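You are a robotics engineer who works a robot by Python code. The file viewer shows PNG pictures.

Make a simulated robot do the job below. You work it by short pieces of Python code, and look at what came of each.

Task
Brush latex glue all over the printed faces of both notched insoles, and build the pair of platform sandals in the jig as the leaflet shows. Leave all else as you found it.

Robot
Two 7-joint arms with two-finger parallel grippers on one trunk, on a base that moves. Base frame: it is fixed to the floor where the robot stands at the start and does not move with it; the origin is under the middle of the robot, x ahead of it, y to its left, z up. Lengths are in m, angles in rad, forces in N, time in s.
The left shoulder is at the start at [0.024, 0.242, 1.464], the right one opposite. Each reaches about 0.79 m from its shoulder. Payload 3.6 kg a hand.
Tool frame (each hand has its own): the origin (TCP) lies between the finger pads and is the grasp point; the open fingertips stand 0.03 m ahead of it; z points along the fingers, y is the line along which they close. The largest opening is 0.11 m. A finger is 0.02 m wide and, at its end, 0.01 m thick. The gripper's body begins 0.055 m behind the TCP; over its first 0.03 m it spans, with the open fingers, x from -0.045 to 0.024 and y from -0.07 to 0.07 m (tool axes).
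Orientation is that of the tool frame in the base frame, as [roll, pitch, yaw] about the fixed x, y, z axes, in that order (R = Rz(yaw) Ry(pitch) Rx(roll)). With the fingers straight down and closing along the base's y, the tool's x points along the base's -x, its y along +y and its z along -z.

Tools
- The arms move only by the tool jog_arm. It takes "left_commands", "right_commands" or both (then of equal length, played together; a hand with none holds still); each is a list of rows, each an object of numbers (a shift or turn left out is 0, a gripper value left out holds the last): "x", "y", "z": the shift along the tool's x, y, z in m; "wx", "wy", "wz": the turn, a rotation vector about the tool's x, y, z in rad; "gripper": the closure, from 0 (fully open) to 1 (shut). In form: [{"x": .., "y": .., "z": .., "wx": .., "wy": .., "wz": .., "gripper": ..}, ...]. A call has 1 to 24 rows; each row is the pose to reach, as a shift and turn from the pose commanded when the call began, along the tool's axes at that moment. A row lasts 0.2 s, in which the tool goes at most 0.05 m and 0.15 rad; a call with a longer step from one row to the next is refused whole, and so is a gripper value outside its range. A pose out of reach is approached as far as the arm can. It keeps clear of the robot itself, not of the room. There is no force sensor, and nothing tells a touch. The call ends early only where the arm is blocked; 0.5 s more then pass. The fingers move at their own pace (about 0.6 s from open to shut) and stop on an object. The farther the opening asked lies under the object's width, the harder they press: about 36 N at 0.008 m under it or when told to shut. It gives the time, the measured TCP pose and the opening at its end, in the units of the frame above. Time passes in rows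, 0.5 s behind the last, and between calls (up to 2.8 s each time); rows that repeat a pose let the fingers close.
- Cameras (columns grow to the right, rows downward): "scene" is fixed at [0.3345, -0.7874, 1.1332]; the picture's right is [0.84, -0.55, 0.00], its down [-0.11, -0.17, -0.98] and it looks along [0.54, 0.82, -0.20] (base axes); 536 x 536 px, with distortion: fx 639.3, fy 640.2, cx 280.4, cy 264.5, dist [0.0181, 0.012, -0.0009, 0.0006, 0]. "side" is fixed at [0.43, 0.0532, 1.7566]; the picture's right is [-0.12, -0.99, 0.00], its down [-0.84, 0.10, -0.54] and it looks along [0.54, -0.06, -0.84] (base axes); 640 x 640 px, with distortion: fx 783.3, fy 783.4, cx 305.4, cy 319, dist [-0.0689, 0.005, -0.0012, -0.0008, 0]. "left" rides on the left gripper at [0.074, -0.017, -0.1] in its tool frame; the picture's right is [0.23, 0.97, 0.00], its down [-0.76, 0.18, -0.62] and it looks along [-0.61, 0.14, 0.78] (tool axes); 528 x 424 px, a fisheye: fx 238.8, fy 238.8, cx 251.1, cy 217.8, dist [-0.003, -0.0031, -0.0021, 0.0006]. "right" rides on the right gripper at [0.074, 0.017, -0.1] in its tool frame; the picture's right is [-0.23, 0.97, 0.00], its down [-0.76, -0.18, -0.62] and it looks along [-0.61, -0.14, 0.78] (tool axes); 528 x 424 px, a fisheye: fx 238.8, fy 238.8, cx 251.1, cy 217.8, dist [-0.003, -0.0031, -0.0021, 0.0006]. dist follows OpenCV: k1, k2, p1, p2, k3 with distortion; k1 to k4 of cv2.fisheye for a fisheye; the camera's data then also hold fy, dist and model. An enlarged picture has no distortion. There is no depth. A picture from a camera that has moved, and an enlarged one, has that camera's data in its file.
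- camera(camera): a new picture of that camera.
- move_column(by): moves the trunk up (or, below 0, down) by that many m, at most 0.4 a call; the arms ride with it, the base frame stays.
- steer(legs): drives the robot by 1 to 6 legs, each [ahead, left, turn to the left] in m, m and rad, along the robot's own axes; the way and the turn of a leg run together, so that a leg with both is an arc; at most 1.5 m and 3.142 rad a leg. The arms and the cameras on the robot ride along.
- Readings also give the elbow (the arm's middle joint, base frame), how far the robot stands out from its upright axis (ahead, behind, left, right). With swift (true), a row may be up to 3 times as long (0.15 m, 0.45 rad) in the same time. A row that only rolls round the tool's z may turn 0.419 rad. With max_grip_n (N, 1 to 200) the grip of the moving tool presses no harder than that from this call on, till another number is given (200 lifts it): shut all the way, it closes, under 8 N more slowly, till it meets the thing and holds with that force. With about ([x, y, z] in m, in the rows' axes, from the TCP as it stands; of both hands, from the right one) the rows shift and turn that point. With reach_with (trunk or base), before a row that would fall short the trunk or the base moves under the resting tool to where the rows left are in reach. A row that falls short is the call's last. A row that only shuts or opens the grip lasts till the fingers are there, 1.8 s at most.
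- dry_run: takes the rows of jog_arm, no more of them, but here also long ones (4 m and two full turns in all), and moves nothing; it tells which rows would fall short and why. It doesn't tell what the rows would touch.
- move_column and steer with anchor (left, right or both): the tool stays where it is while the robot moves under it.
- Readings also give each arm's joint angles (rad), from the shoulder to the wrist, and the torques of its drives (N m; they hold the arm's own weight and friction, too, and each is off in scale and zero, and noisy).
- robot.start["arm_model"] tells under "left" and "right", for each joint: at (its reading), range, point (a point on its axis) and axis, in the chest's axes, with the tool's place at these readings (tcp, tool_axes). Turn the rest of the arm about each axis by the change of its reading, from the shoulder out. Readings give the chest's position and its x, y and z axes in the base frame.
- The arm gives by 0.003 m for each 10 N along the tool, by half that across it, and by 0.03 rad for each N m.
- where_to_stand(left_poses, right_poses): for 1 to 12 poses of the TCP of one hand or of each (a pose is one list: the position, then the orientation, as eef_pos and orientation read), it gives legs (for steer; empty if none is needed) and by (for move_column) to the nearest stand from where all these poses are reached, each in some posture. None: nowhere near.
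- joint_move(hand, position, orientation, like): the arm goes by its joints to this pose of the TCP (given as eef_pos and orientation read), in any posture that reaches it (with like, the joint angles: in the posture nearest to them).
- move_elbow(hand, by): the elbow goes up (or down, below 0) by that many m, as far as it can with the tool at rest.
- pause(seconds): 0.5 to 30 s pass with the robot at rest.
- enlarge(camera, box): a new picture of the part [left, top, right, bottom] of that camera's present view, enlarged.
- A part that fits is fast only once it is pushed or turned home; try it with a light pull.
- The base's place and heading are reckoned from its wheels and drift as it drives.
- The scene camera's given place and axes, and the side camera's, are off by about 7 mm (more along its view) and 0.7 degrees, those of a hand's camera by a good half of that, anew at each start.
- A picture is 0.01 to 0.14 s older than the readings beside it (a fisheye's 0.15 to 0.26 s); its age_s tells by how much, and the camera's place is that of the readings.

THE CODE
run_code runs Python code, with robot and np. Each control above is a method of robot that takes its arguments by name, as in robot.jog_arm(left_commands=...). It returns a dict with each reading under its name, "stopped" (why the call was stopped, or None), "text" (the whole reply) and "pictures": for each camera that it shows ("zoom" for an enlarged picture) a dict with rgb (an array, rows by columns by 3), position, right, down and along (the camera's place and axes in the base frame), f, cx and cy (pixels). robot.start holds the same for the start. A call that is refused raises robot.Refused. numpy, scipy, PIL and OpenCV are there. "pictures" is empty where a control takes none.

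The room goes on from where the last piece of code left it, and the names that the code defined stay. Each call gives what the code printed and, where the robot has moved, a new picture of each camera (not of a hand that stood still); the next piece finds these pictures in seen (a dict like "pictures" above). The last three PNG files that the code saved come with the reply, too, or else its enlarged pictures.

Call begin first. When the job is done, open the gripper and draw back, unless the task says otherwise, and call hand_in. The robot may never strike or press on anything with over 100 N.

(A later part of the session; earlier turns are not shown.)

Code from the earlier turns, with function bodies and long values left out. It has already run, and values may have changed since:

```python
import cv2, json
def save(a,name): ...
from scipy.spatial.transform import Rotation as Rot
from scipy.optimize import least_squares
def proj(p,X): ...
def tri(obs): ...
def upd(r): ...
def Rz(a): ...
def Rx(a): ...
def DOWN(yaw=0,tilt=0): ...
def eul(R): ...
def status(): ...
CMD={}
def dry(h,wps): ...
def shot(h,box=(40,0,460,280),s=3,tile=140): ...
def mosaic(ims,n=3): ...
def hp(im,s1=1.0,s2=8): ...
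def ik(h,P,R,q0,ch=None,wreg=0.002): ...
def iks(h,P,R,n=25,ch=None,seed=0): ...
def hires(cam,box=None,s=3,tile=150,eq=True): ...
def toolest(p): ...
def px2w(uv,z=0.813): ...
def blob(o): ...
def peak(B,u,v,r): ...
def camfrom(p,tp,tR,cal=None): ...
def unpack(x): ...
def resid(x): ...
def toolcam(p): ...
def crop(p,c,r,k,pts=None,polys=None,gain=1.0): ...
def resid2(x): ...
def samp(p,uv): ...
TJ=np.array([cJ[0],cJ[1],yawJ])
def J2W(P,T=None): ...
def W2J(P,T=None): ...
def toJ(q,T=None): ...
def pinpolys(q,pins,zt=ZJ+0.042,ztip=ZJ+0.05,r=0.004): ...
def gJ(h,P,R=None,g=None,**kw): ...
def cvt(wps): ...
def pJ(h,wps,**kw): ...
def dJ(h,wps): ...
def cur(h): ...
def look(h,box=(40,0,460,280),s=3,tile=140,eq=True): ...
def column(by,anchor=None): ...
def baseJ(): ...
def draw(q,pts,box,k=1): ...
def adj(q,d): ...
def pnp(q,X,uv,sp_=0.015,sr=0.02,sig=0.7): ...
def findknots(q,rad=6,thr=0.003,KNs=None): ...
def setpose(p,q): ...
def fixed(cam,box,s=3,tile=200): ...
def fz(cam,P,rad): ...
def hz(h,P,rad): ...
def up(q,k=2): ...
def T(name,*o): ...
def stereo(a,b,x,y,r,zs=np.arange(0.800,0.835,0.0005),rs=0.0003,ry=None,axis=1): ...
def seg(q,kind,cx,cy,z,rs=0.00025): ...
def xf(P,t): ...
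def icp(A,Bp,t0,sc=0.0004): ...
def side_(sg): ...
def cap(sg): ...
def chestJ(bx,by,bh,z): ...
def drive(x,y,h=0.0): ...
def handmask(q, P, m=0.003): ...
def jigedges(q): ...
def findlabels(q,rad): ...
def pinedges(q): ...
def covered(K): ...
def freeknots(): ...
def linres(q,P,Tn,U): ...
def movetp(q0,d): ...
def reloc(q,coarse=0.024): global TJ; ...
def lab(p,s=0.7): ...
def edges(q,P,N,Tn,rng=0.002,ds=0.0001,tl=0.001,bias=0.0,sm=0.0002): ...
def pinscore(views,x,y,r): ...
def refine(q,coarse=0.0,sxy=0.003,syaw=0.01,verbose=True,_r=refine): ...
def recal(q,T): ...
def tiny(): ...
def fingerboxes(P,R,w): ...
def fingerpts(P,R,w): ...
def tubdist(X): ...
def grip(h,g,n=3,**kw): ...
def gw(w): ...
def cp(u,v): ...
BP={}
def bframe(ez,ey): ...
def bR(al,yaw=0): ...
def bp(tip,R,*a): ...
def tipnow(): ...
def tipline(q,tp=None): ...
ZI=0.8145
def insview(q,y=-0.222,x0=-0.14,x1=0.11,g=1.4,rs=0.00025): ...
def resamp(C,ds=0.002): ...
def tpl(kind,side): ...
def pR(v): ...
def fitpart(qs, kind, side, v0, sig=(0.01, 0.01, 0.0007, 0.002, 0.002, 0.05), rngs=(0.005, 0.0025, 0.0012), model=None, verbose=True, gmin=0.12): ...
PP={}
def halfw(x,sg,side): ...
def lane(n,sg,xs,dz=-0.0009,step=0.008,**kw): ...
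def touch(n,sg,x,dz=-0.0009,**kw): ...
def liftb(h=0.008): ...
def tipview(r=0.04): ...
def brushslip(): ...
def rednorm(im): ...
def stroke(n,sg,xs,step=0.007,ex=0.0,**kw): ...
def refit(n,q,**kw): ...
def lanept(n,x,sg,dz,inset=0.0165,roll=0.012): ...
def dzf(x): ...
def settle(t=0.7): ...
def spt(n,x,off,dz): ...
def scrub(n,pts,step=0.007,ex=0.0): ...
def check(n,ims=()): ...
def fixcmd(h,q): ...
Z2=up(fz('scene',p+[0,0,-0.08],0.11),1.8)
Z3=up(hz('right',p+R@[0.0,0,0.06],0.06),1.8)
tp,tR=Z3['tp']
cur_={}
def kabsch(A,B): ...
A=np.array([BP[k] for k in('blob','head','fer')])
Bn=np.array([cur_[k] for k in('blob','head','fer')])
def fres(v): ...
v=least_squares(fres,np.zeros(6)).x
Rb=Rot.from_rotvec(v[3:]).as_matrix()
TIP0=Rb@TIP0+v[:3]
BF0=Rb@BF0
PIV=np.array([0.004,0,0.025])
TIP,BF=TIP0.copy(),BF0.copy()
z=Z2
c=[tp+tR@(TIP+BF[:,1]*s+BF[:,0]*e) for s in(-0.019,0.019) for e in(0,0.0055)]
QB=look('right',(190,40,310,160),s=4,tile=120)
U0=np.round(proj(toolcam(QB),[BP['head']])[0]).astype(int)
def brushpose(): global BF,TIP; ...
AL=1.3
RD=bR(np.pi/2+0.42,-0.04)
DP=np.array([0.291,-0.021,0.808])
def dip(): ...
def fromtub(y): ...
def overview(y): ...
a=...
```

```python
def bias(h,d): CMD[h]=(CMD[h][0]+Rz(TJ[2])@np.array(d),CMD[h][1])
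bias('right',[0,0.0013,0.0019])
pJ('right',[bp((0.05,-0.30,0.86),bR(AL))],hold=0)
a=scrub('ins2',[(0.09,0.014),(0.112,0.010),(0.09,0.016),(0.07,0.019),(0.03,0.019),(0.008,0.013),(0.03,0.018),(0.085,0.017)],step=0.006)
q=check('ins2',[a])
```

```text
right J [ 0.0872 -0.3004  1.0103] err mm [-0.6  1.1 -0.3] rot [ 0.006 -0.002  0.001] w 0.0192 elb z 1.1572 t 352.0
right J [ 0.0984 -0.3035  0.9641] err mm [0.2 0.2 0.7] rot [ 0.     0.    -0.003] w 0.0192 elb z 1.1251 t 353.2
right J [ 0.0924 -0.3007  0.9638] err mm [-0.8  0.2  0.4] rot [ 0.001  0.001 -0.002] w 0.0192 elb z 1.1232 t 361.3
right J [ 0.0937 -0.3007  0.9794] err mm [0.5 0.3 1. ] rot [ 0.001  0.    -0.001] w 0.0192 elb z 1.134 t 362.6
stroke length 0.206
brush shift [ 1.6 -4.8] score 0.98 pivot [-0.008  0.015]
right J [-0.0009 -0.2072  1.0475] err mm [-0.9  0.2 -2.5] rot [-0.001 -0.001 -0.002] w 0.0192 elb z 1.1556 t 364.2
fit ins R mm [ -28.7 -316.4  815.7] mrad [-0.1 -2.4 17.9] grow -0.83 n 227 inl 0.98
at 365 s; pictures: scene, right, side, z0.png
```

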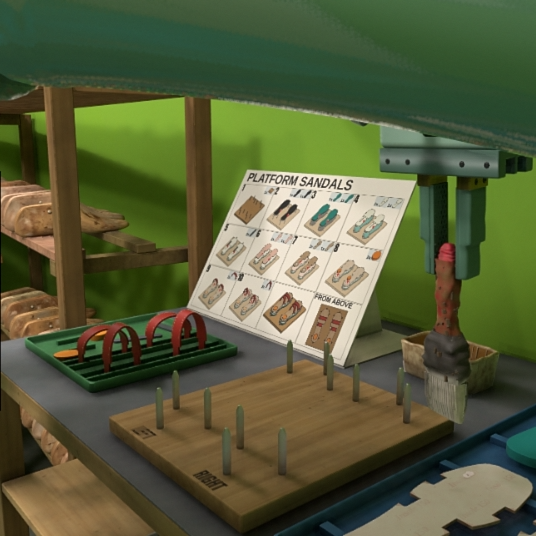

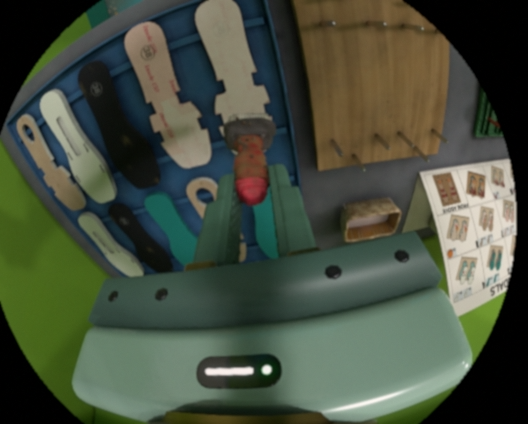

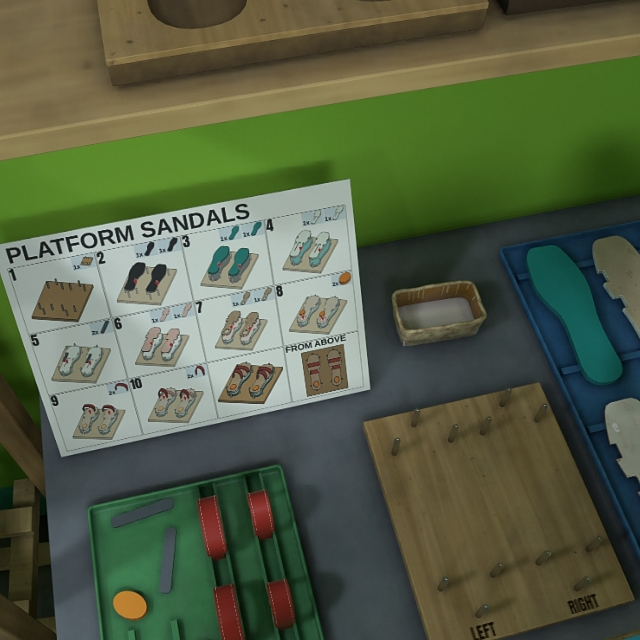

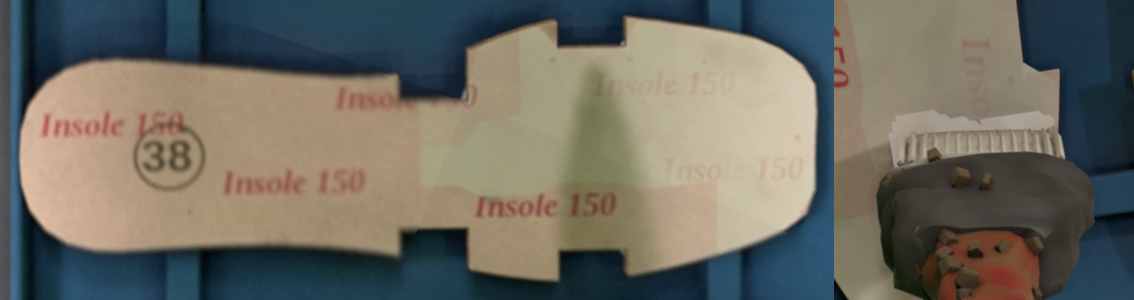

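```python
pJ('right',[bp((0.05,-0.32,0.86),bR(AL))],hold=0)
a=scrub('ins2',[(0.088,-0.016),(0.06,-0.020),(0.03,-0.020),(0.004,-0.015),(0.03,-0.020),(0.06,-0.020),(0.085,-0.016)],step=0.006)
brushpose(); dip(); fromtub(-0.31)
b=scrub('ins2',[(0.026,0.016),(0.004,0.010),(0.024,0.015),(0.004,0.009),(-0.03,0.007),(-0.06,0.010),(-0.03,0.007),(-0.004,0.006)],step=0.005)
q=check('ins2',[a,b])
```

```text
right J [ 0.0867 -0.3219  1.0111] err mm [-0.8 -0.6  0.4] rot [ 0.001 -0.004 -0.001] w 0.0192 elb z 1.1554 t 366.1
right J [ 0.0966 -0.3302  0.9636] err mm [-0.5 -0.3  0. ] rot [ 0.003 -0.    -0.003] w 0.0192 elb z 1.1247 t 367.7
right J [ 0.0921 -0.33    0.9636] err mm [-2.  -0.   0.1] rot [ 0.001 -0.    -0.005] w 0.0192 elb z 1.1209 t 374.5
right J [ 0.093  -0.3302  0.9768] err mm [-1.  -0.3 -1.7] rot [ 0.003 -0.    -0.003] w 0.0192 elb z 1.1321 t 375.8
stroke length 0.167
brush shift [ -0.8 -18.7] score 0.97 pivot [-0.013  0.064]
right J [ 0.2031 -0.0187  1.0107] err mm [-1.6  0.8  1.1] rot [-0.    -0.003 -0.001] w 0.0192 elb z 1.1175 t 378.8
right J [ 0.2223 -0.0189  0.9473] err mm [-0.4  0.5 -0.3] rot [-0.002 -0.001 -0.002] w 0.0192 elb z 1.1033 t 381.3
right J [ 0.2186 -0.0194  0.9694] err mm [-0.1  0.1 -0.2] rot [-0.002 -0.001 -0.002] w 0.0192 elb z 1.1066 t 383.0
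right J [ 0.2047 -0.0182  1.0086] err mm [-0.   1.3 -1. ] rot [-0.002 -0.001 -0.002] w 0.0192 elb z 1.1168 t 384.2
right J [ 0.0957 -0.3116  0.9965] err mm [-0.6 -0.3  0.4] rot [ 0.003 -0.002  0.003] w 0.0192 elb z 1.1358 t 386.7
right J [ 0.0331 -0.3012  0.9636] err mm [-0.2  0.8 -0.2] rot [-0.001  0.003 -0.001] w 0.0192 elb z 1.1165 t 388.2
right J [ 0.0026 -0.3101  0.9641] err mm [-0.9  1.5  0.4] rot [ 0.001 -0.003 -0.001] w 0.0192 elb z 1.1191 t 397.3
right J [ 0.0031 -0.3125  0.9798] err mm [-0.4 -0.8  1.1] rot [ 0.001 -0.003 -0.001] w 0.0192 elb z 1.1257 t 398.5
stroke length 0.185
brush shift [ -2.9 -20.3] score 0.97 pivot [-0.009  0.07 ]
right J [-0.0001 -0.2069  1.0497] err mm [-0.1 -0.5 -0.3] rot [-0.002  0.003 -0.004] w 0.0192 elb z 1.1575 t 399.9
fit ins R mm [ -28.1 -317.2  815.6] mrad [-0.1 -3.  12.7] grow -1.02 n 227 inl 0.93
at 401 s; pictures: scene, side, z0.png
```

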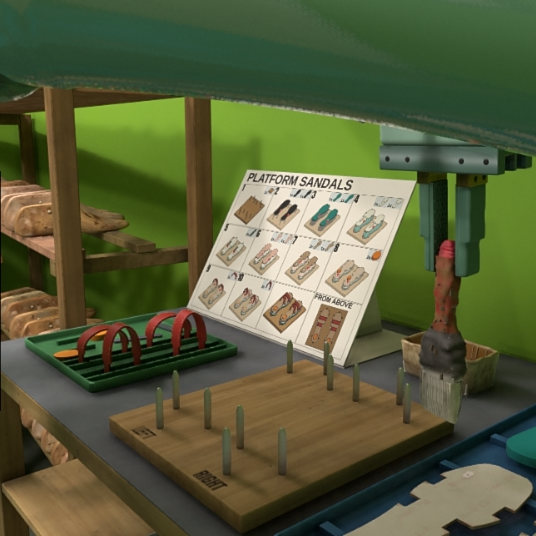

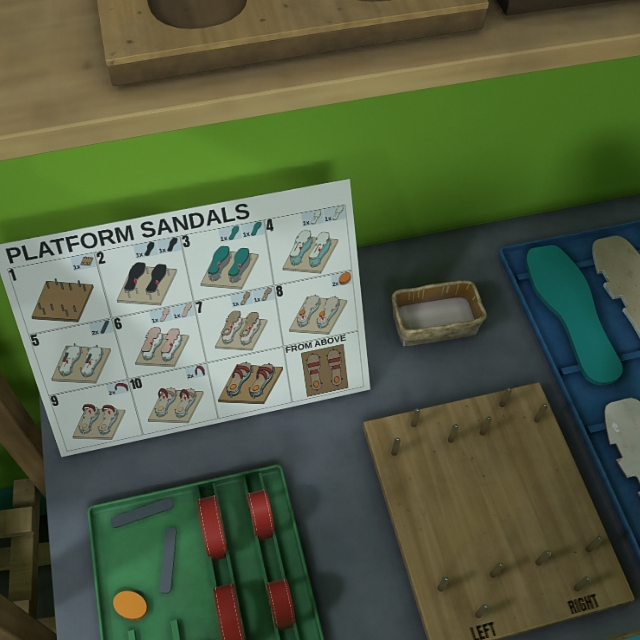

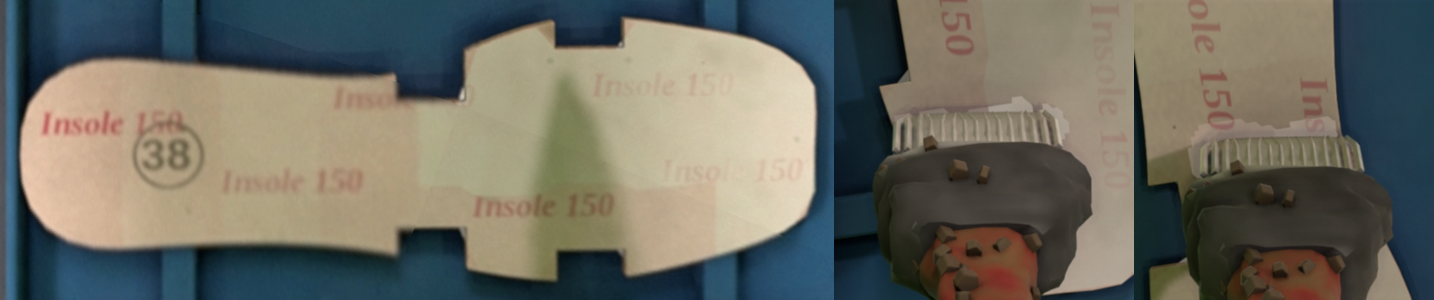

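```python
ROLL=-0.003
def spt(n,x,off,dz):
    v=PP[n]; p=xf([[x,off]],[v[0],v[1],v[5]])[0]; R=Rx(np.clip(off/0.008,-1,1)*ROLL)@bR(AL,v[5]); return bp((p[0],p[1],ZI+dz),R)
dip(); fromtub(-0.32)
a=scrub('ins2',[(0.088,-0.014),(0.06,-0.017),(0.03,-0.018),(0.004,-0.013),(-0.03,-0.010),(-0.06,-0.009)],step=0.004,ex=-0.0002)
q=check('ins2',[a])
```

```text
right J [ 0.204  -0.0185  1.0098] err mm [-0.5  1.1  0.3] rot [-0.     0.002 -0.004] w 0.0192 elb z 1.1153 t 403.2
right J [ 0.2217 -0.0185  0.9475] err mm [-0.8  1.1 -0. ] rot [-0.     0.002 -0.002] w 0.0192 elb z 1.0978 t 405.9
right J [ 0.2175 -0.0191  0.969 ] err mm [-1.   0.5 -0.5] rot [-0.     0.002 -0.002] w 0.0192 elb z 1.1033 t 407.5
right J [ 0.2049 -0.0187  1.0094] err mm [ 0.4  0.9 -0.1] rot [-0.     0.002 -0.004] w 0.0192 elb z 1.1145 t 409.2
right J [ 0.0948 -0.3205  0.9954] err mm [-1.3  0.8 -0.8] rot [-0.002 -0.004 -0.001] w 0.0192 elb z 1.1341 t 411.8
right J [ 0.0947 -0.3311  0.9629] err mm [-1.5  0.4 -0.9] rot [-0.003 -0.003 -0.006] w 0.0192 elb z 1.1149 t 413.3
right J [-0.053  -0.3289  0.9645] err mm [-1.2 -0.5  1. ] rot [-0.002 -0.004 -0.005] w 0.0192 elb z 1.1263 t 421.9
right J [-0.0525 -0.3272  0.9798] err mm [-0.7  1.1  1.3] rot [-0.003 -0.003 -0.004] w 0.0192 elb z 1.1356 t 423.1
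stroke length 0.149
brush shift [ -2.8 -20.1] score 0.95 pivot [-0.009  0.07 ]
right J [-0.0007 -0.2066  1.0503] err mm [-0.7  0.7  0.3] rot [-0.002  0.003 -0.005] w 0.0192 elb z 1.1447 t 424.8
fit ins R mm [ -28.1 -316.9  816.2] mrad [ 0.  -3.2 12.1] grow -1.0 n 227 inl 0.93
at 425 s; pictures: scene, side, z0.png
```

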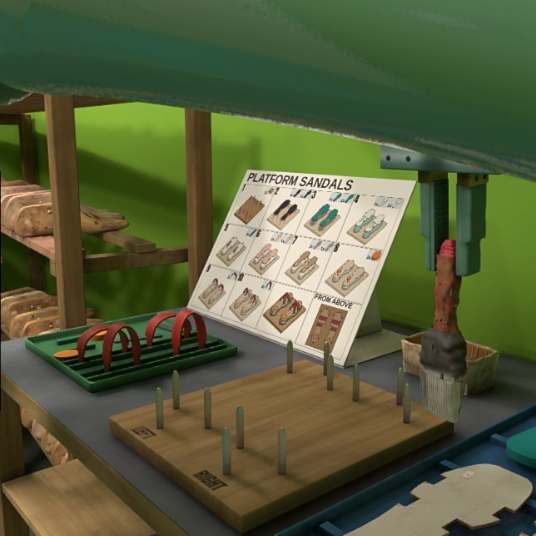

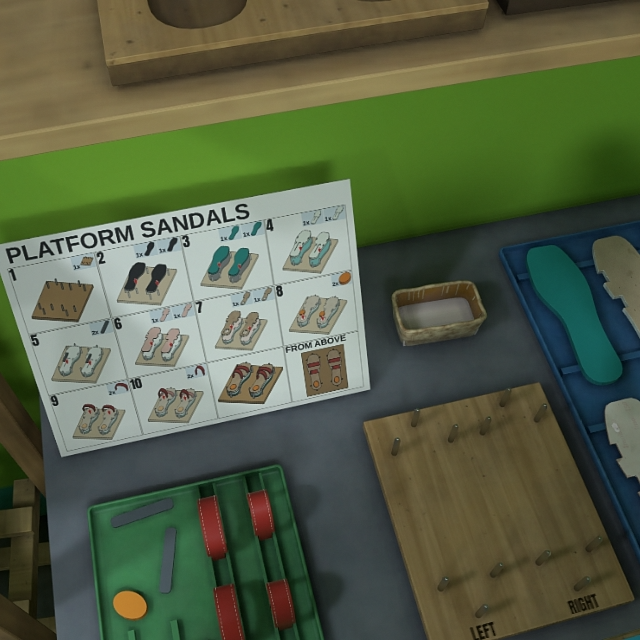

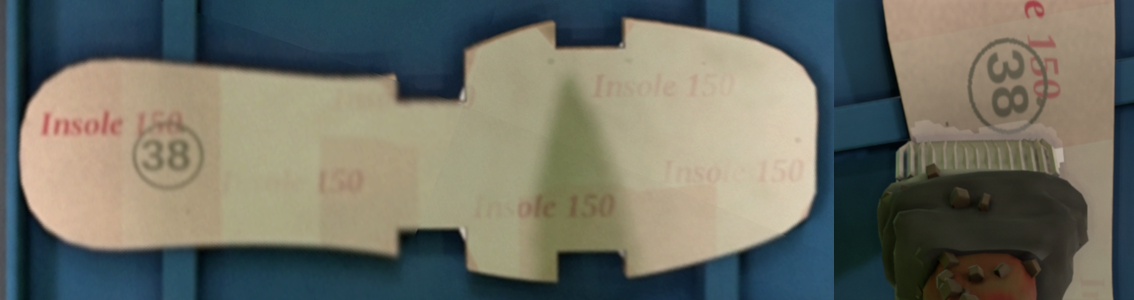

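```python
ROLL=-0.012
dip(); fromtub(-0.32)
a=scrub('ins2',[(0.088,-0.013),(0.062,-0.012),(0.034,-0.012),(0.062,-0.012),(0.086,-0.013)],step=0.004,ex=-0.0002)
brushpose()
b=scrub('ins2',[(-0.008,-0.008),(-0.03,-0.008),(-0.008,-0.008),(-0.028,-0.007)],step=0.004)
brushpose(); ROLL=-0.005
dip(); fromtub(-0.32)
c=scrub('ins2',[(-0.058,-0.008),(-0.09,-0.008),(-0.108,-0.004),(-0.108,0.004),(-0.09,0.008),(-0.06,0.008)],step=0.004)
q=check('ins2',[a,b,c])
```

```text
right J [ 0.2024 -0.0193  1.0106] err mm [-2.1  0.3  1.1] rot [-0.002 -0.    -0.001] w 0.0192 elb z 1.1073 t 427.9
right J [ 0.222  -0.0198  0.9471] err mm [-0.6 -0.2 -0.4] rot [ 0.001 -0.    -0.001] w 0.0192 elb z 1.0971 t 430.4
right J [ 0.2168 -0.0196  0.9693] err mm [-1.8  0.  -0.2] rot [ 0.001 -0.    -0.001] w 0.0192 elb z 1.0966 t 432.1
right J [ 0.2033 -0.0203  1.009 ] err mm [-1.2 -0.7 -0.5] rot [ 0.    -0.002 -0.001] w 0.0192 elb z 1.1017 t 433.2
right J [ 0.095  -0.3203  0.9965] err mm [-1.1  1.   0.3] rot [-0.002 -0.001  0.   ] w 0.0192 elb z 1.1275 t 436.1
right J [ 0.0965 -0.3322  0.962 ] err mm [ 0.3 -0.7 -1.8] rot [-0.003 -0.003 -0.003] w 0.0192 elb z 1.1071 t 438.1
right J [ 0.0925 -0.3322  0.9639] err mm [-1.7 -0.7  0.1] rot [-0.003 -0.002 -0.001] w 0.0192 elb z 1.1082 t 444.5
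right J [ 0.0937 -0.331   0.9784] err mm [-0.4  0.6 -0.4] rot [-0.002 -0.003 -0.004] w 0.0192 elb z 1.1205 t 445.8
stroke length 0.106
brush shift [ -2.6 -22.3] score 0.97 pivot [-0.011  0.077]
right J [ 0.0006 -0.3278  0.9639] err mm [ 0.6 -0.1  0.1] rot [-0.001  0.003  0.001] w 0.0192 elb z 1.1113 t 447.4
right J [-0.0197 -0.3277  0.9635] err mm [ 0.4 -1.  -0.3] rot [ 0.     0.001 -0.001] w 0.0192 elb z 1.1107 t 451.4
right J [-0.0208 -0.3263  0.9797] err mm [-0.7  0.3  0.9] rot [ 0.     0.001 -0.001] w 0.0192 elb z 1.1232 t 452.6
stroke length 0.064
brush shift [ -3.1 -21.8] score 0.96 pivot [-0.01   0.076]
right J [ 0.2038 -0.0181  1.0101] err mm [-0.7  1.4  0.6] rot [-0.003  0.003 -0.004] w 0.0192 elb z 1.1045 t 455.9
right J [ 0.2219 -0.02    0.9468] err mm [-0.5 -0.4 -0.7] rot [-0.003  0.002 -0.002] w 0.0192 elb z 1.093 t 458.3
right J [ 0.2187 -0.0192  0.9701] err mm [0.3 0.4 0.6] rot [-0.003  0.002 -0.002] w 0.0192 elb z 1.1005 t 460.0
right J [ 0.2041 -0.0191  1.0097] err mm [-0.4  0.5  0.2] rot [-0.003  0.002 -0.004] w 0.0192 elb z 1.1027 t 461.4
right J [ 0.0944 -0.3229  0.9961] err mm [-1.6 -1.6 -0.1] rot [ 0.003  0.001 -0.   ] w 0.0192 elb z 1.1274 t 463.9
right J [-0.0503 -0.3282  0.9641] err mm [-0.3 -0.9  0.4] rot [-0.004 -0.004 -0.004] w 0.0192 elb z 1.1211 t 465.9
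right J [-0.0523 -0.3094  0.9631] err mm [-0.1  0.4 -0.6] rot [ 0.    -0.003 -0.005] w 0.0192 elb z 1.1185 t 472.1
right J [-0.0535 -0.3099  0.9784] err mm [-1.3 -0.1 -0.3] rot [-0.002 -0.007 -0.004] w 0.0192 elb z 1.1288 t 473.4
stroke length 0.107
brush shift [ -2.6 -22.2] score 0.94 pivot [-0.011  0.077]
right J [ 0.0002 -0.2087  1.0501] err mm [ 0.2 -1.8  0.1] rot [ 0.006 -0.    -0.001] w 0.0192 elb z 1.1425 t 475.1
fit ins R mm [ -27.7 -317.   816.3] mrad [ 0.  -3.3 11.9] grow -0.99 n 227 inl 0.92
at 476 s; pictures: scene, side, z0.png
```

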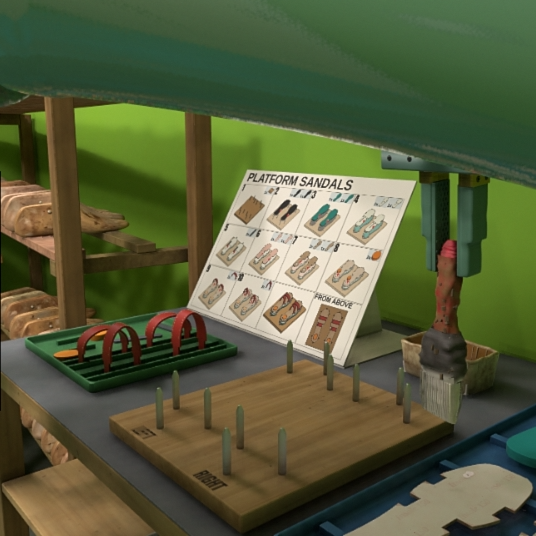

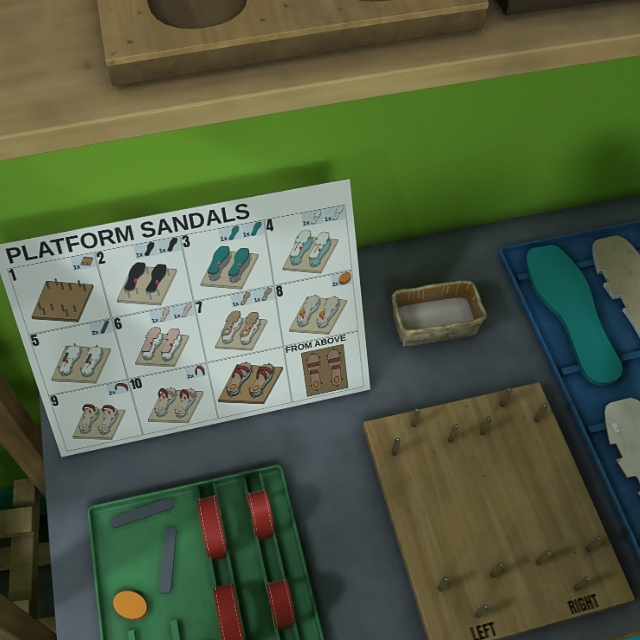

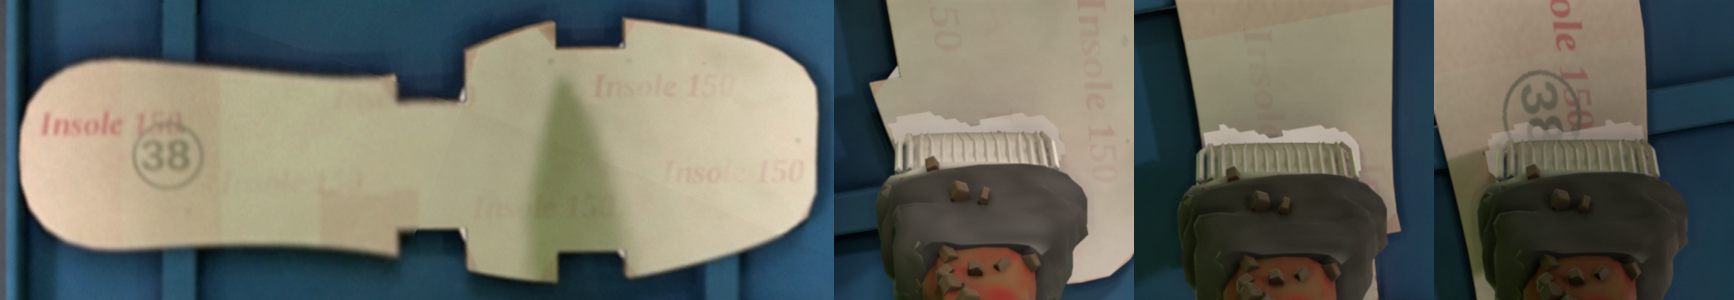

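```python
pJ('right',[bp((-0.05,-0.32,0.86),bR(AL))],hold=0)
ROLL=-0.012
a=scrub('ins2',[(-0.004,-0.011),(-0.028,-0.012),(-0.006,-0.011),(-0.028,-0.012)],step=0.004,ex=-0.0003)
brushpose(); ROLL=-0.003
b=scrub('ins2',[(-0.06,0.004),(-0.11,0.003),(-0.085,0.0),(-0.11,-0.003),(-0.06,-0.006)],step=0.004,ex=-0.0007)
q=check('ins2',[a,b])
```

```text
right J [-0.0129 -0.3226  1.0106] err mm [ 1.1 -1.4 -0.6] rot [-0.     0.002  0.001] w 0.0192 elb z 1.1375 t 477.1
right J [ 0.0039 -0.3319  0.964 ] err mm [-0.5 -1.2  0.5] rot [-0.003 -0.001 -0.002] w 0.0192 elb z 1.1072 t 478.7
right J [-0.0201 -0.3317  0.963 ] err mm [-0.5  0.3 -0.5] rot [-0.002 -0.003 -0.005] w 0.0192 elb z 1.1079 t 483.0
right J [-0.0197 -0.3321  0.979 ] err mm [-0.1 -0.1  0.5] rot [-0.002 -0.    -0.001] w 0.0192 elb z 1.116 t 484.2
stroke length 0.068
brush shift [  0.3 -13.5] score 0.95 pivot [-0.012  0.045]
right J [-0.0515 -0.3144  0.965 ] err mm [-0.5 -0.2  2.2] rot [ 0.003  0.001 -0.002] w 0.0192 elb z 1.1171 t 485.9
right J [-0.0508 -0.3245  0.9635] err mm [0.1 0.3 0.7] rot [-0.     0.005 -0.002] w 0.0192 elb z 1.1169 t 494.7
right J [-0.0522 -0.325   0.9774] err mm [-1.2 -0.2 -0.4] rot [-0.002  0.001 -0.003] w 0.0192 elb z 1.123 t 496.0
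stroke length 0.15
brush shift [  0.9 -15.2] score 0.96 pivot [-0.015  0.051]
right J [-0.0007 -0.2075  1.0506] err mm [-0.7 -0.5  0.6] rot [ 0.003 -0.    -0.005] w 0.0192 elb z 1.1415 t 497.5
fit ins R mm [ -29.2 -316.6  813.4] mrad [ 0.3  0.9 35.6] grow -0.36 n 128 inl 0.73
at 498 s; pictures: scene, side, z0.png
```

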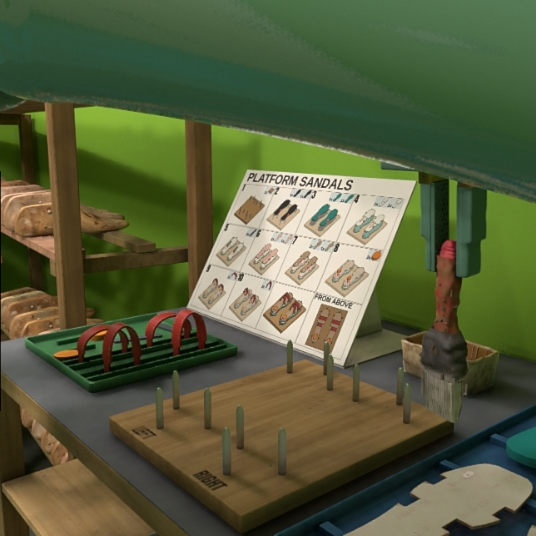

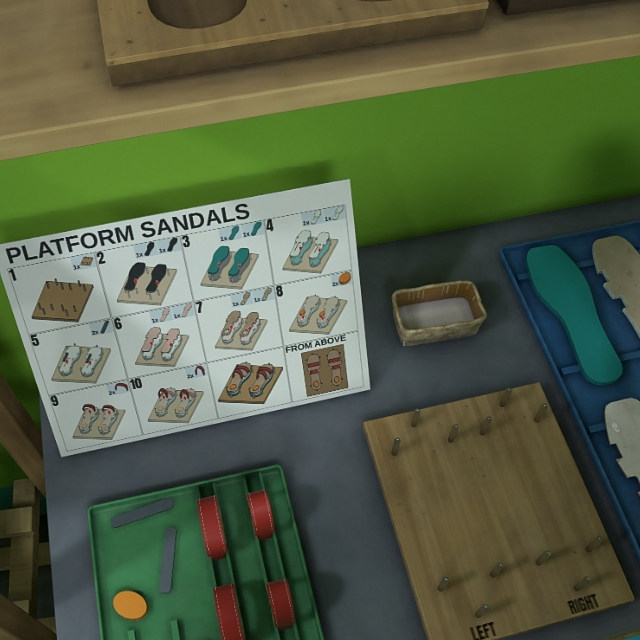

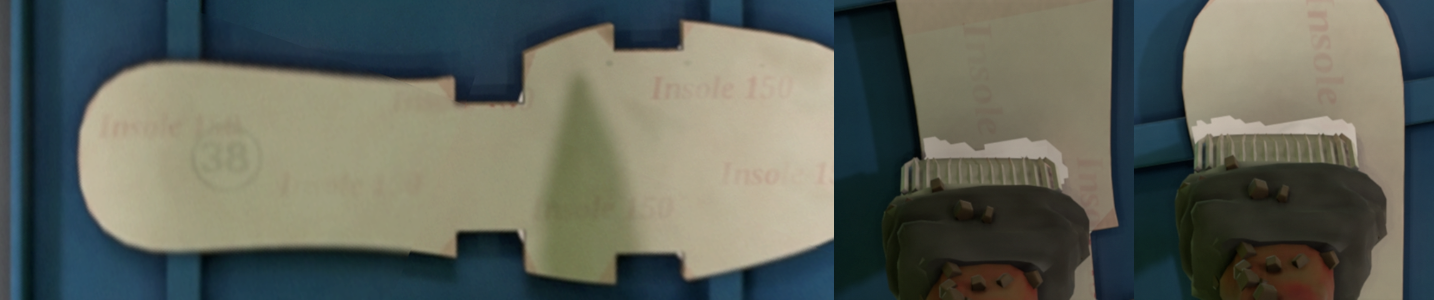

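```python
PP['ins2'][0]+=0.017; PP['ins2'][5]=0.01
refit('ins2',q)
pJ('right',[((0.0,-0.13,1.05),DOWN(0.0,-0.15))],hold=1); settle()
q2=look('right',(60,0,300,210),s=4,tile=120); refit('ins1',q2); refit('ins2',q2)
ims=[insview(qq,y=PP[n][1],x0=-0.155,x1=0.115,g=1.25) for n,qq in(('ins1',q2),('ins2',q),('ins2',q2))]
save(np.hstack(ims),'z0.png')
```

```text
fit ins R mm [ -11.6 -317.3  816. ] mrad [-0.  -3.2 12.9] grow -1.01 n 227 inl 0.94
right J [-0.0008 -0.1305  1.0514] err mm [-0.8 -0.5  1.4] rot [-0.002  0.    -0.005] w 0.0192 elb z 1.1409 t 499.2
fit ins L mm [ -25.9 -218.8  816.2] mrad [  1.   -2.7 -15.1] grow -1.1 n 227 inl 0.78
fit ins R mm [ -11.9 -316.5  816.4] mrad [ 0.9 -3.2 14.1] grow -1.31 n 227 inl 1.0
at 500 s; pictures: scene, right, side, z0.png
```

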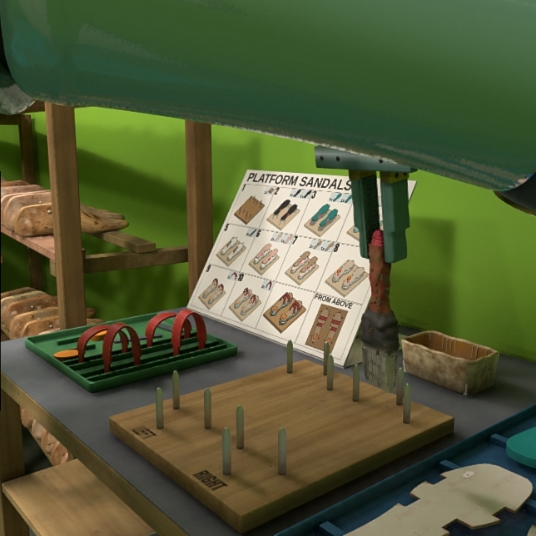

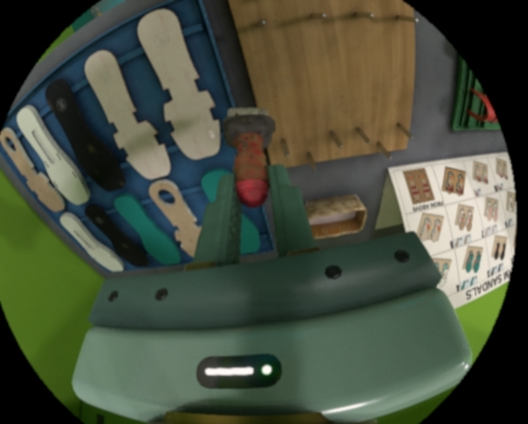

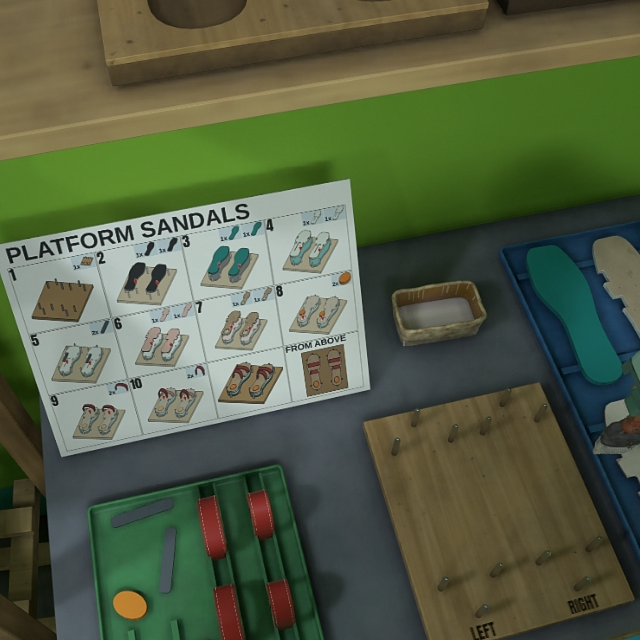

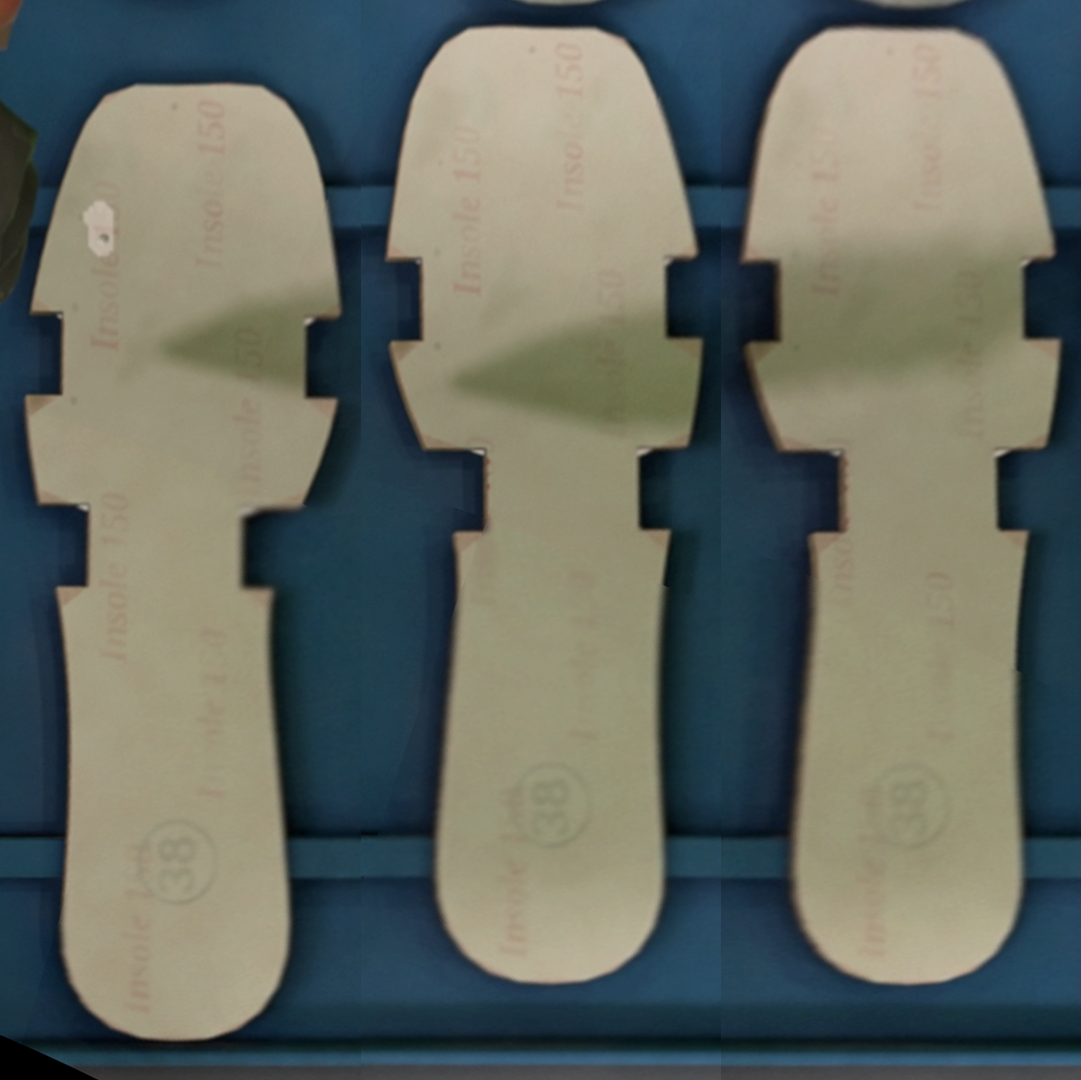

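```python
brushpose()
def Rput(al,yw=-0.11): return Rz(yw)@bframe([0,np.cos(al),-np.sin(al)],[1,0,0])@BF.T
RP=Rput(0.47); TP=np.array([0.284,0.0275,0.8045])
print(bp(TP,RP)[0],[tubdist(fingerpts(bp(TP,RP)[0],RP,w)) for w in(0.02,0.04)])
w=[bp((0.08,-0.16,0.90),bR(1.45,-0.4)),bp((0.14,-0.10,0.90),bR(1.2,-1.1)),bp((0.17,-0.03,0.895),Rput(0.9))]
print(dJ('right',w))
r=pJ('right',w); status(); tiny()
```

```text
brush shift [  1.3 -16.1] score 0.97 pivot [-0.017  0.054]
[ 0.268  -0.1077  0.8795] [np.float64(0.005575232561183816), np.float64(0.004785032862706744)]
every row is in reach
right J [ 0.1582 -0.1217  1.0207] err mm [-0.5  0.1  0.8] rot [-0.001  0.004 -0.005] w 0.0192 elb z 1.1379 t 503.3
clock 503.3
left_eef_pos [0.3268, 0.3377, 0.9135]
left_joint angles [-1.161, 0.583, 1.066, 2.342, 1.379, -1.559, 1.363]
left_elbow [0.0315, 0.1841, 1.131]
right_eef_pos [0.8978, -0.3137, 1.0207]
right_joint angles [1.381, 0.445, -0.963, 1.011, 2.087, -1.806, 2.634]
right_elbow [0.6372, -0.5343, 1.1379]
trunk travel left (down, up) [-0.324, 0.439]
robot x, y, heading [0.253, -0.2277, 0.12]
stands out [0.683, 0.316, 0.6, 0.431]
chest position [0.2972, -0.2202, 1.2126]
chest axes [[0.9848, 0.1197, -0.1258], [-0.1207, 0.9927, -0.0001], [0.1249, 0.0153, 0.9921]]
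at 503 s; pictures: scene, right, side, z0.png
```

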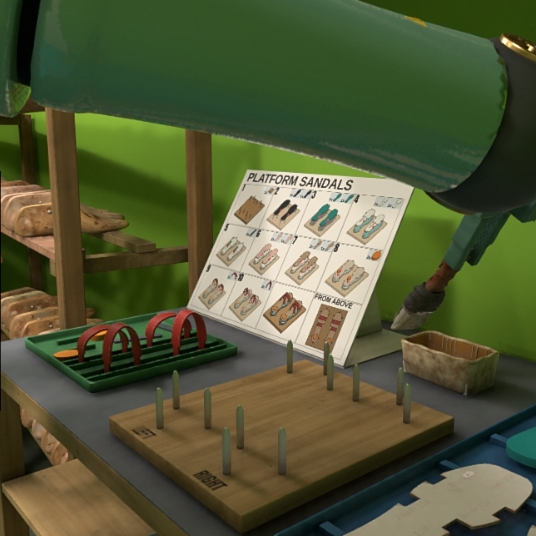

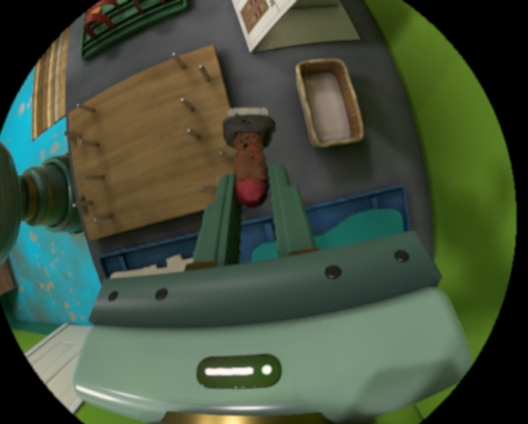

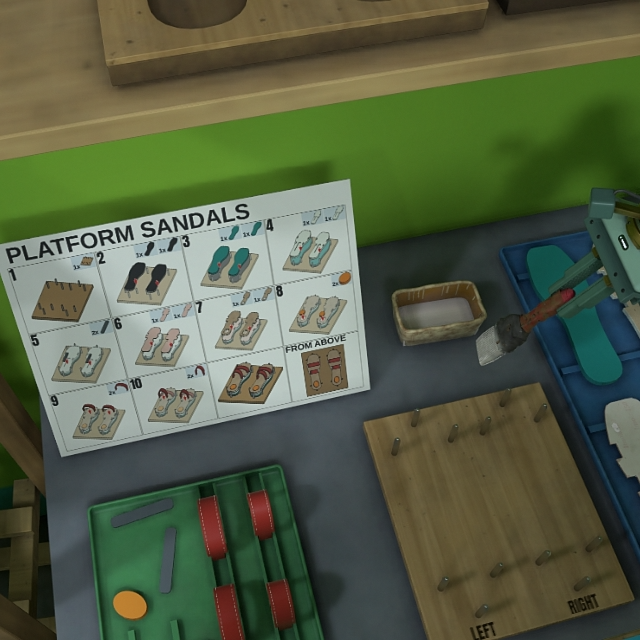

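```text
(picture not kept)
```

```python
assert pJ('right',[bp((0.185,0.01,0.885),Rput(0.55))])['ok']
column(-0.10,'right')
r=upd(robot.move_elbow(hand='right',by=0.05)); print(r['right_elbow'],r['right_joint angles'])
assert pJ('right',[bp((0.225,0.015,0.88),Rput(0.5))])['ok']
column(-0.09,'right'); status()
print(dJ('right',[bp(TP+[0,-0.005,0.065],RP),bp(TP,RP)]))
```

```text
right J [ 0.1684 -0.1179  0.9705] err mm [-1.3  0.9 -0.1] rot [-0.005  0.    -0.003] w 0.0192 elb z 1.0911 t 504.5
column None [0.3319, -0.2171, 1.1138] L [-0.3311  0.591   0.8128] R [ 0.1686 -0.118   0.971 ] elb 1.0479 1.0111 []
[0.6543, -0.597, 1.0543] [1.552, 0.674, -1.176, 1.213, 2.468, -1.447, 2.426]
right J [ 0.2079 -0.1177  0.9579] err mm [-1.3  0.2 -1.1] rot [-0.003  0.003  0.001] w 0.0192 elb z 1.0546 t 508.8
column None [0.3708, -0.2111, 1.0241] L [-0.3303  0.5903  0.7241] R [ 0.2087 -0.1169  0.9588] elb 0.9831 0.9976 []
clock 510.9
left_eef_pos [0.3288, 0.3358, 0.7241]
left_joint angles [-1.154, 0.386, 1.126, 2.36, 1.372, -1.312, 1.105]
left_elbow [0.0656, 0.1394, 0.9831]
right_eef_pos [0.9473, -0.303, 0.9588]
right_joint angles [1.798, 0.665, -1.166, 1.18, 2.574, -1.541, 2.532]
right_elbow [0.696, -0.5879, 0.9976]
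trunk travel left (down, up) [-0.134, 0.629]
robot x, y, heading [0.253, -0.2277, 0.12]
stands out [0.731, 0.316, 0.6, 0.486]
chest position [0.3708, -0.2111, 1.0241]
chest axes [[0.9371, 0.1139, -0.3301], [-0.1207, 0.9927, 0.0], [0.3276, 0.0399, 0.944]]
every row is in reach
at 511 s; pictures: scene, right, left, side
```

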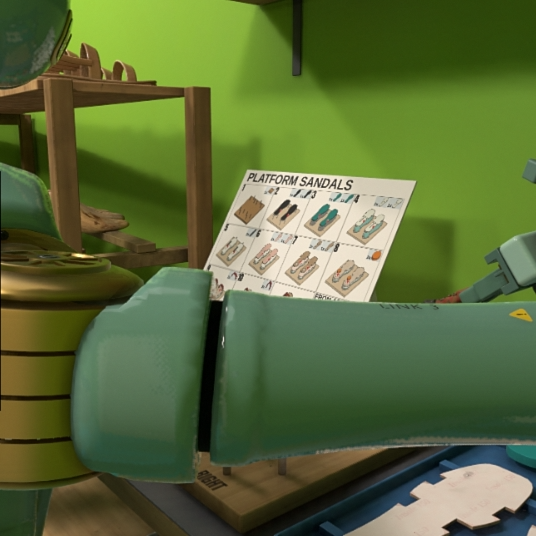

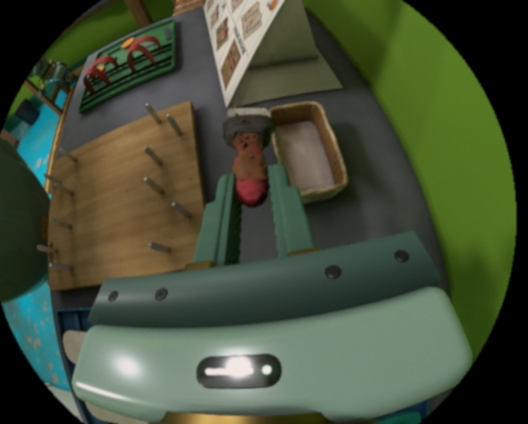

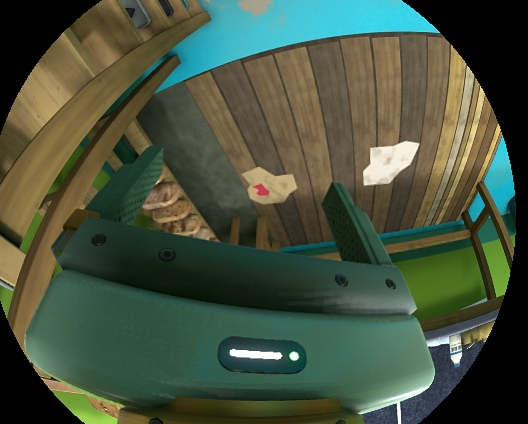

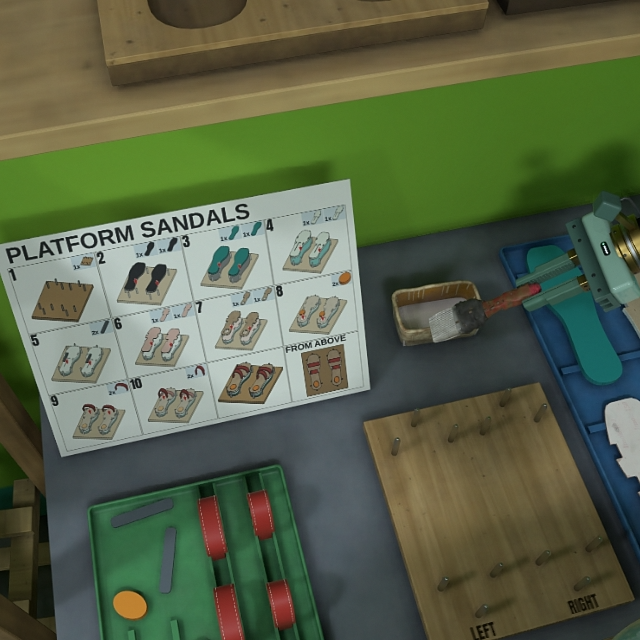

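```python
TP=np.array([0.2825,0.027,0.8050])
assert pJ('right',[bp(TP+[0,-0.006,0.068],RP),bp(TP+[0,-0.003,0.025],RP,None,0.015)],hold=2)['ok']
a=fz('side',(0.28,-0.04,0.85),0.09)['rgb']
assert pJ('right',[bp(TP,RP,None,0.005)],hold=2)['ok']
b=fz('side',(0.28,-0.04,0.85),0.09)['rgb']
save(np.hstack([a,b]),'z0.png')
```

```text
right J [ 0.2659 -0.112   0.9042] err mm [-0.5 -0.8 -0.8] rot [ 0.     0.001 -0.003] w 0.0192 elb z 0.977 t 512.4
right J [ 0.266  -0.108   0.8799] err mm [-0.4  0.2 -0.1] rot [ 0.     0.001 -0.003] w 0.0192 elb z 0.9633 t 514.4
at 514 s; pictures: scene, right, side, z0.png
```

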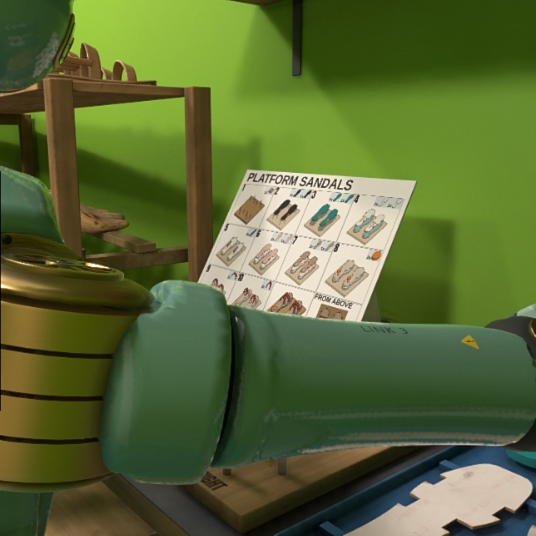

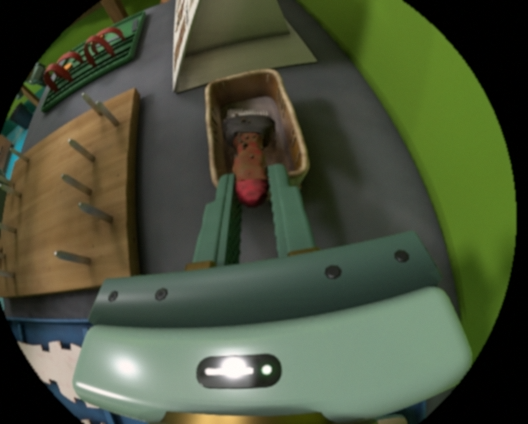

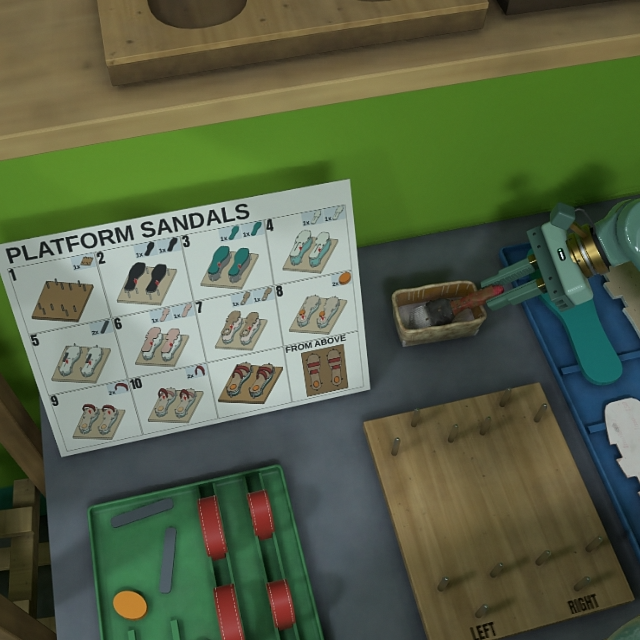

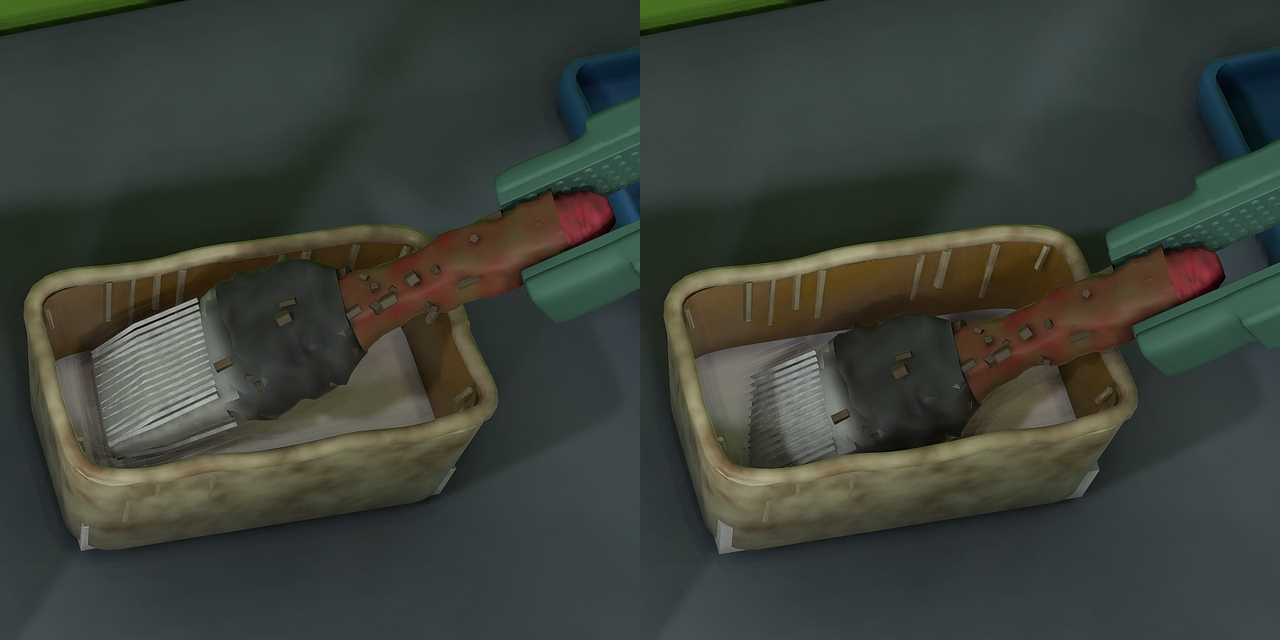

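```python
p,R=cur('right')
gJ('right',p+[0,0.001,-0.002],R,hold=1)
grip('right',gw(0.026),2); grip('right',gw(0.042),3)
p,R=cur('right')
pJ('right',[(p-R[:,2]*0.035+[0,0,0.005],R,None,0.01),(p-R[:,2]*0.04+[-0.03,0,0.04],R)])
a=fz('side',(0.28,-0.04,0.85),0.09)['rgb']; save(a,'z0.png')
pJ('right',[((0.19,-0.15,0.955),DOWN(-1.5,0.7))])
column(0.11,'right')
pJ('right',[((0.13,-0.2,0.96),DOWN(-0.8,0.1)),((0.10,-0.25,0.97),DOWN(0,-0.3))])
column(0.10,'right'); status()
```

```text
right J [ 0.2666 -0.1063  0.8785] err mm [0.2 0.9 0.5] rot [ 0.001 -0.001 -0.005] w 0.0192 elb z 0.9596 t 514.9
grip right 0.0261 None err [-0.3  0.9  0.3]
grip right 0.0426 None err [0.2 0.9 0.5]
right J [ 0.2307 -0.1402  0.9401] err mm [-1.8 -0.3 -0.6] rot [ 0.     0.    -0.006] w 0.0426 elb z 0.9734 t 518.5
right J [ 0.1898 -0.1503  0.9532] err mm [-0.2 -0.3 -1.8] rot [ 0.005  0.002 -0.003] w 0.0426 elb z 1.0089 t 519.9
column None [0.3259, -0.2175, 1.1305] L [-0.3327  0.5916  0.8339] R [ 0.1896 -0.1504  0.9528] elb 1.0623 1.0795 []
right J [ 0.0993 -0.2499  0.9684] err mm [-0.7  0.1 -1.6] rot [-0.002  0.002 -0.004] w 0.0426 elb z 1.0674 t 525.9
column None [0.2913, -0.221, 1.2313] L [-0.3323  0.5913  0.9342] R [ 0.0989 -0.2496  0.9679] elb 1.143 1.1228 []
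clock 528.0
left_eef_pos [0.3267, 0.3366, 0.9342]
left_joint angles [-1.159, 0.599, 1.065, 2.339, 1.388, -1.581, 1.381]
left_elbow [0.0318, 0.1894, 1.143]
right_eef_pos [0.8539, -0.4477, 0.9679]
right_joint angles [1.161, 0.794, -1.047, 1.576, 1.571, -1.766, 1.215]
right_elbow [0.5755, -0.6357, 1.1228]
trunk travel left (down, up) [-0.344, 0.419]
robot x, y, heading [0.253, -0.2277, 0.12]
stands out [0.597, 0.316, 0.601, 0.523]
chest position [0.2913, -0.221, 1.2313]
chest axes [[0.9866, 0.1199, -0.1109], [-0.1207, 0.9927, -0.0001], [0.1101, 0.0135, 0.9938]]
at 528 s; pictures: scene, right, left, side, z0.png
```

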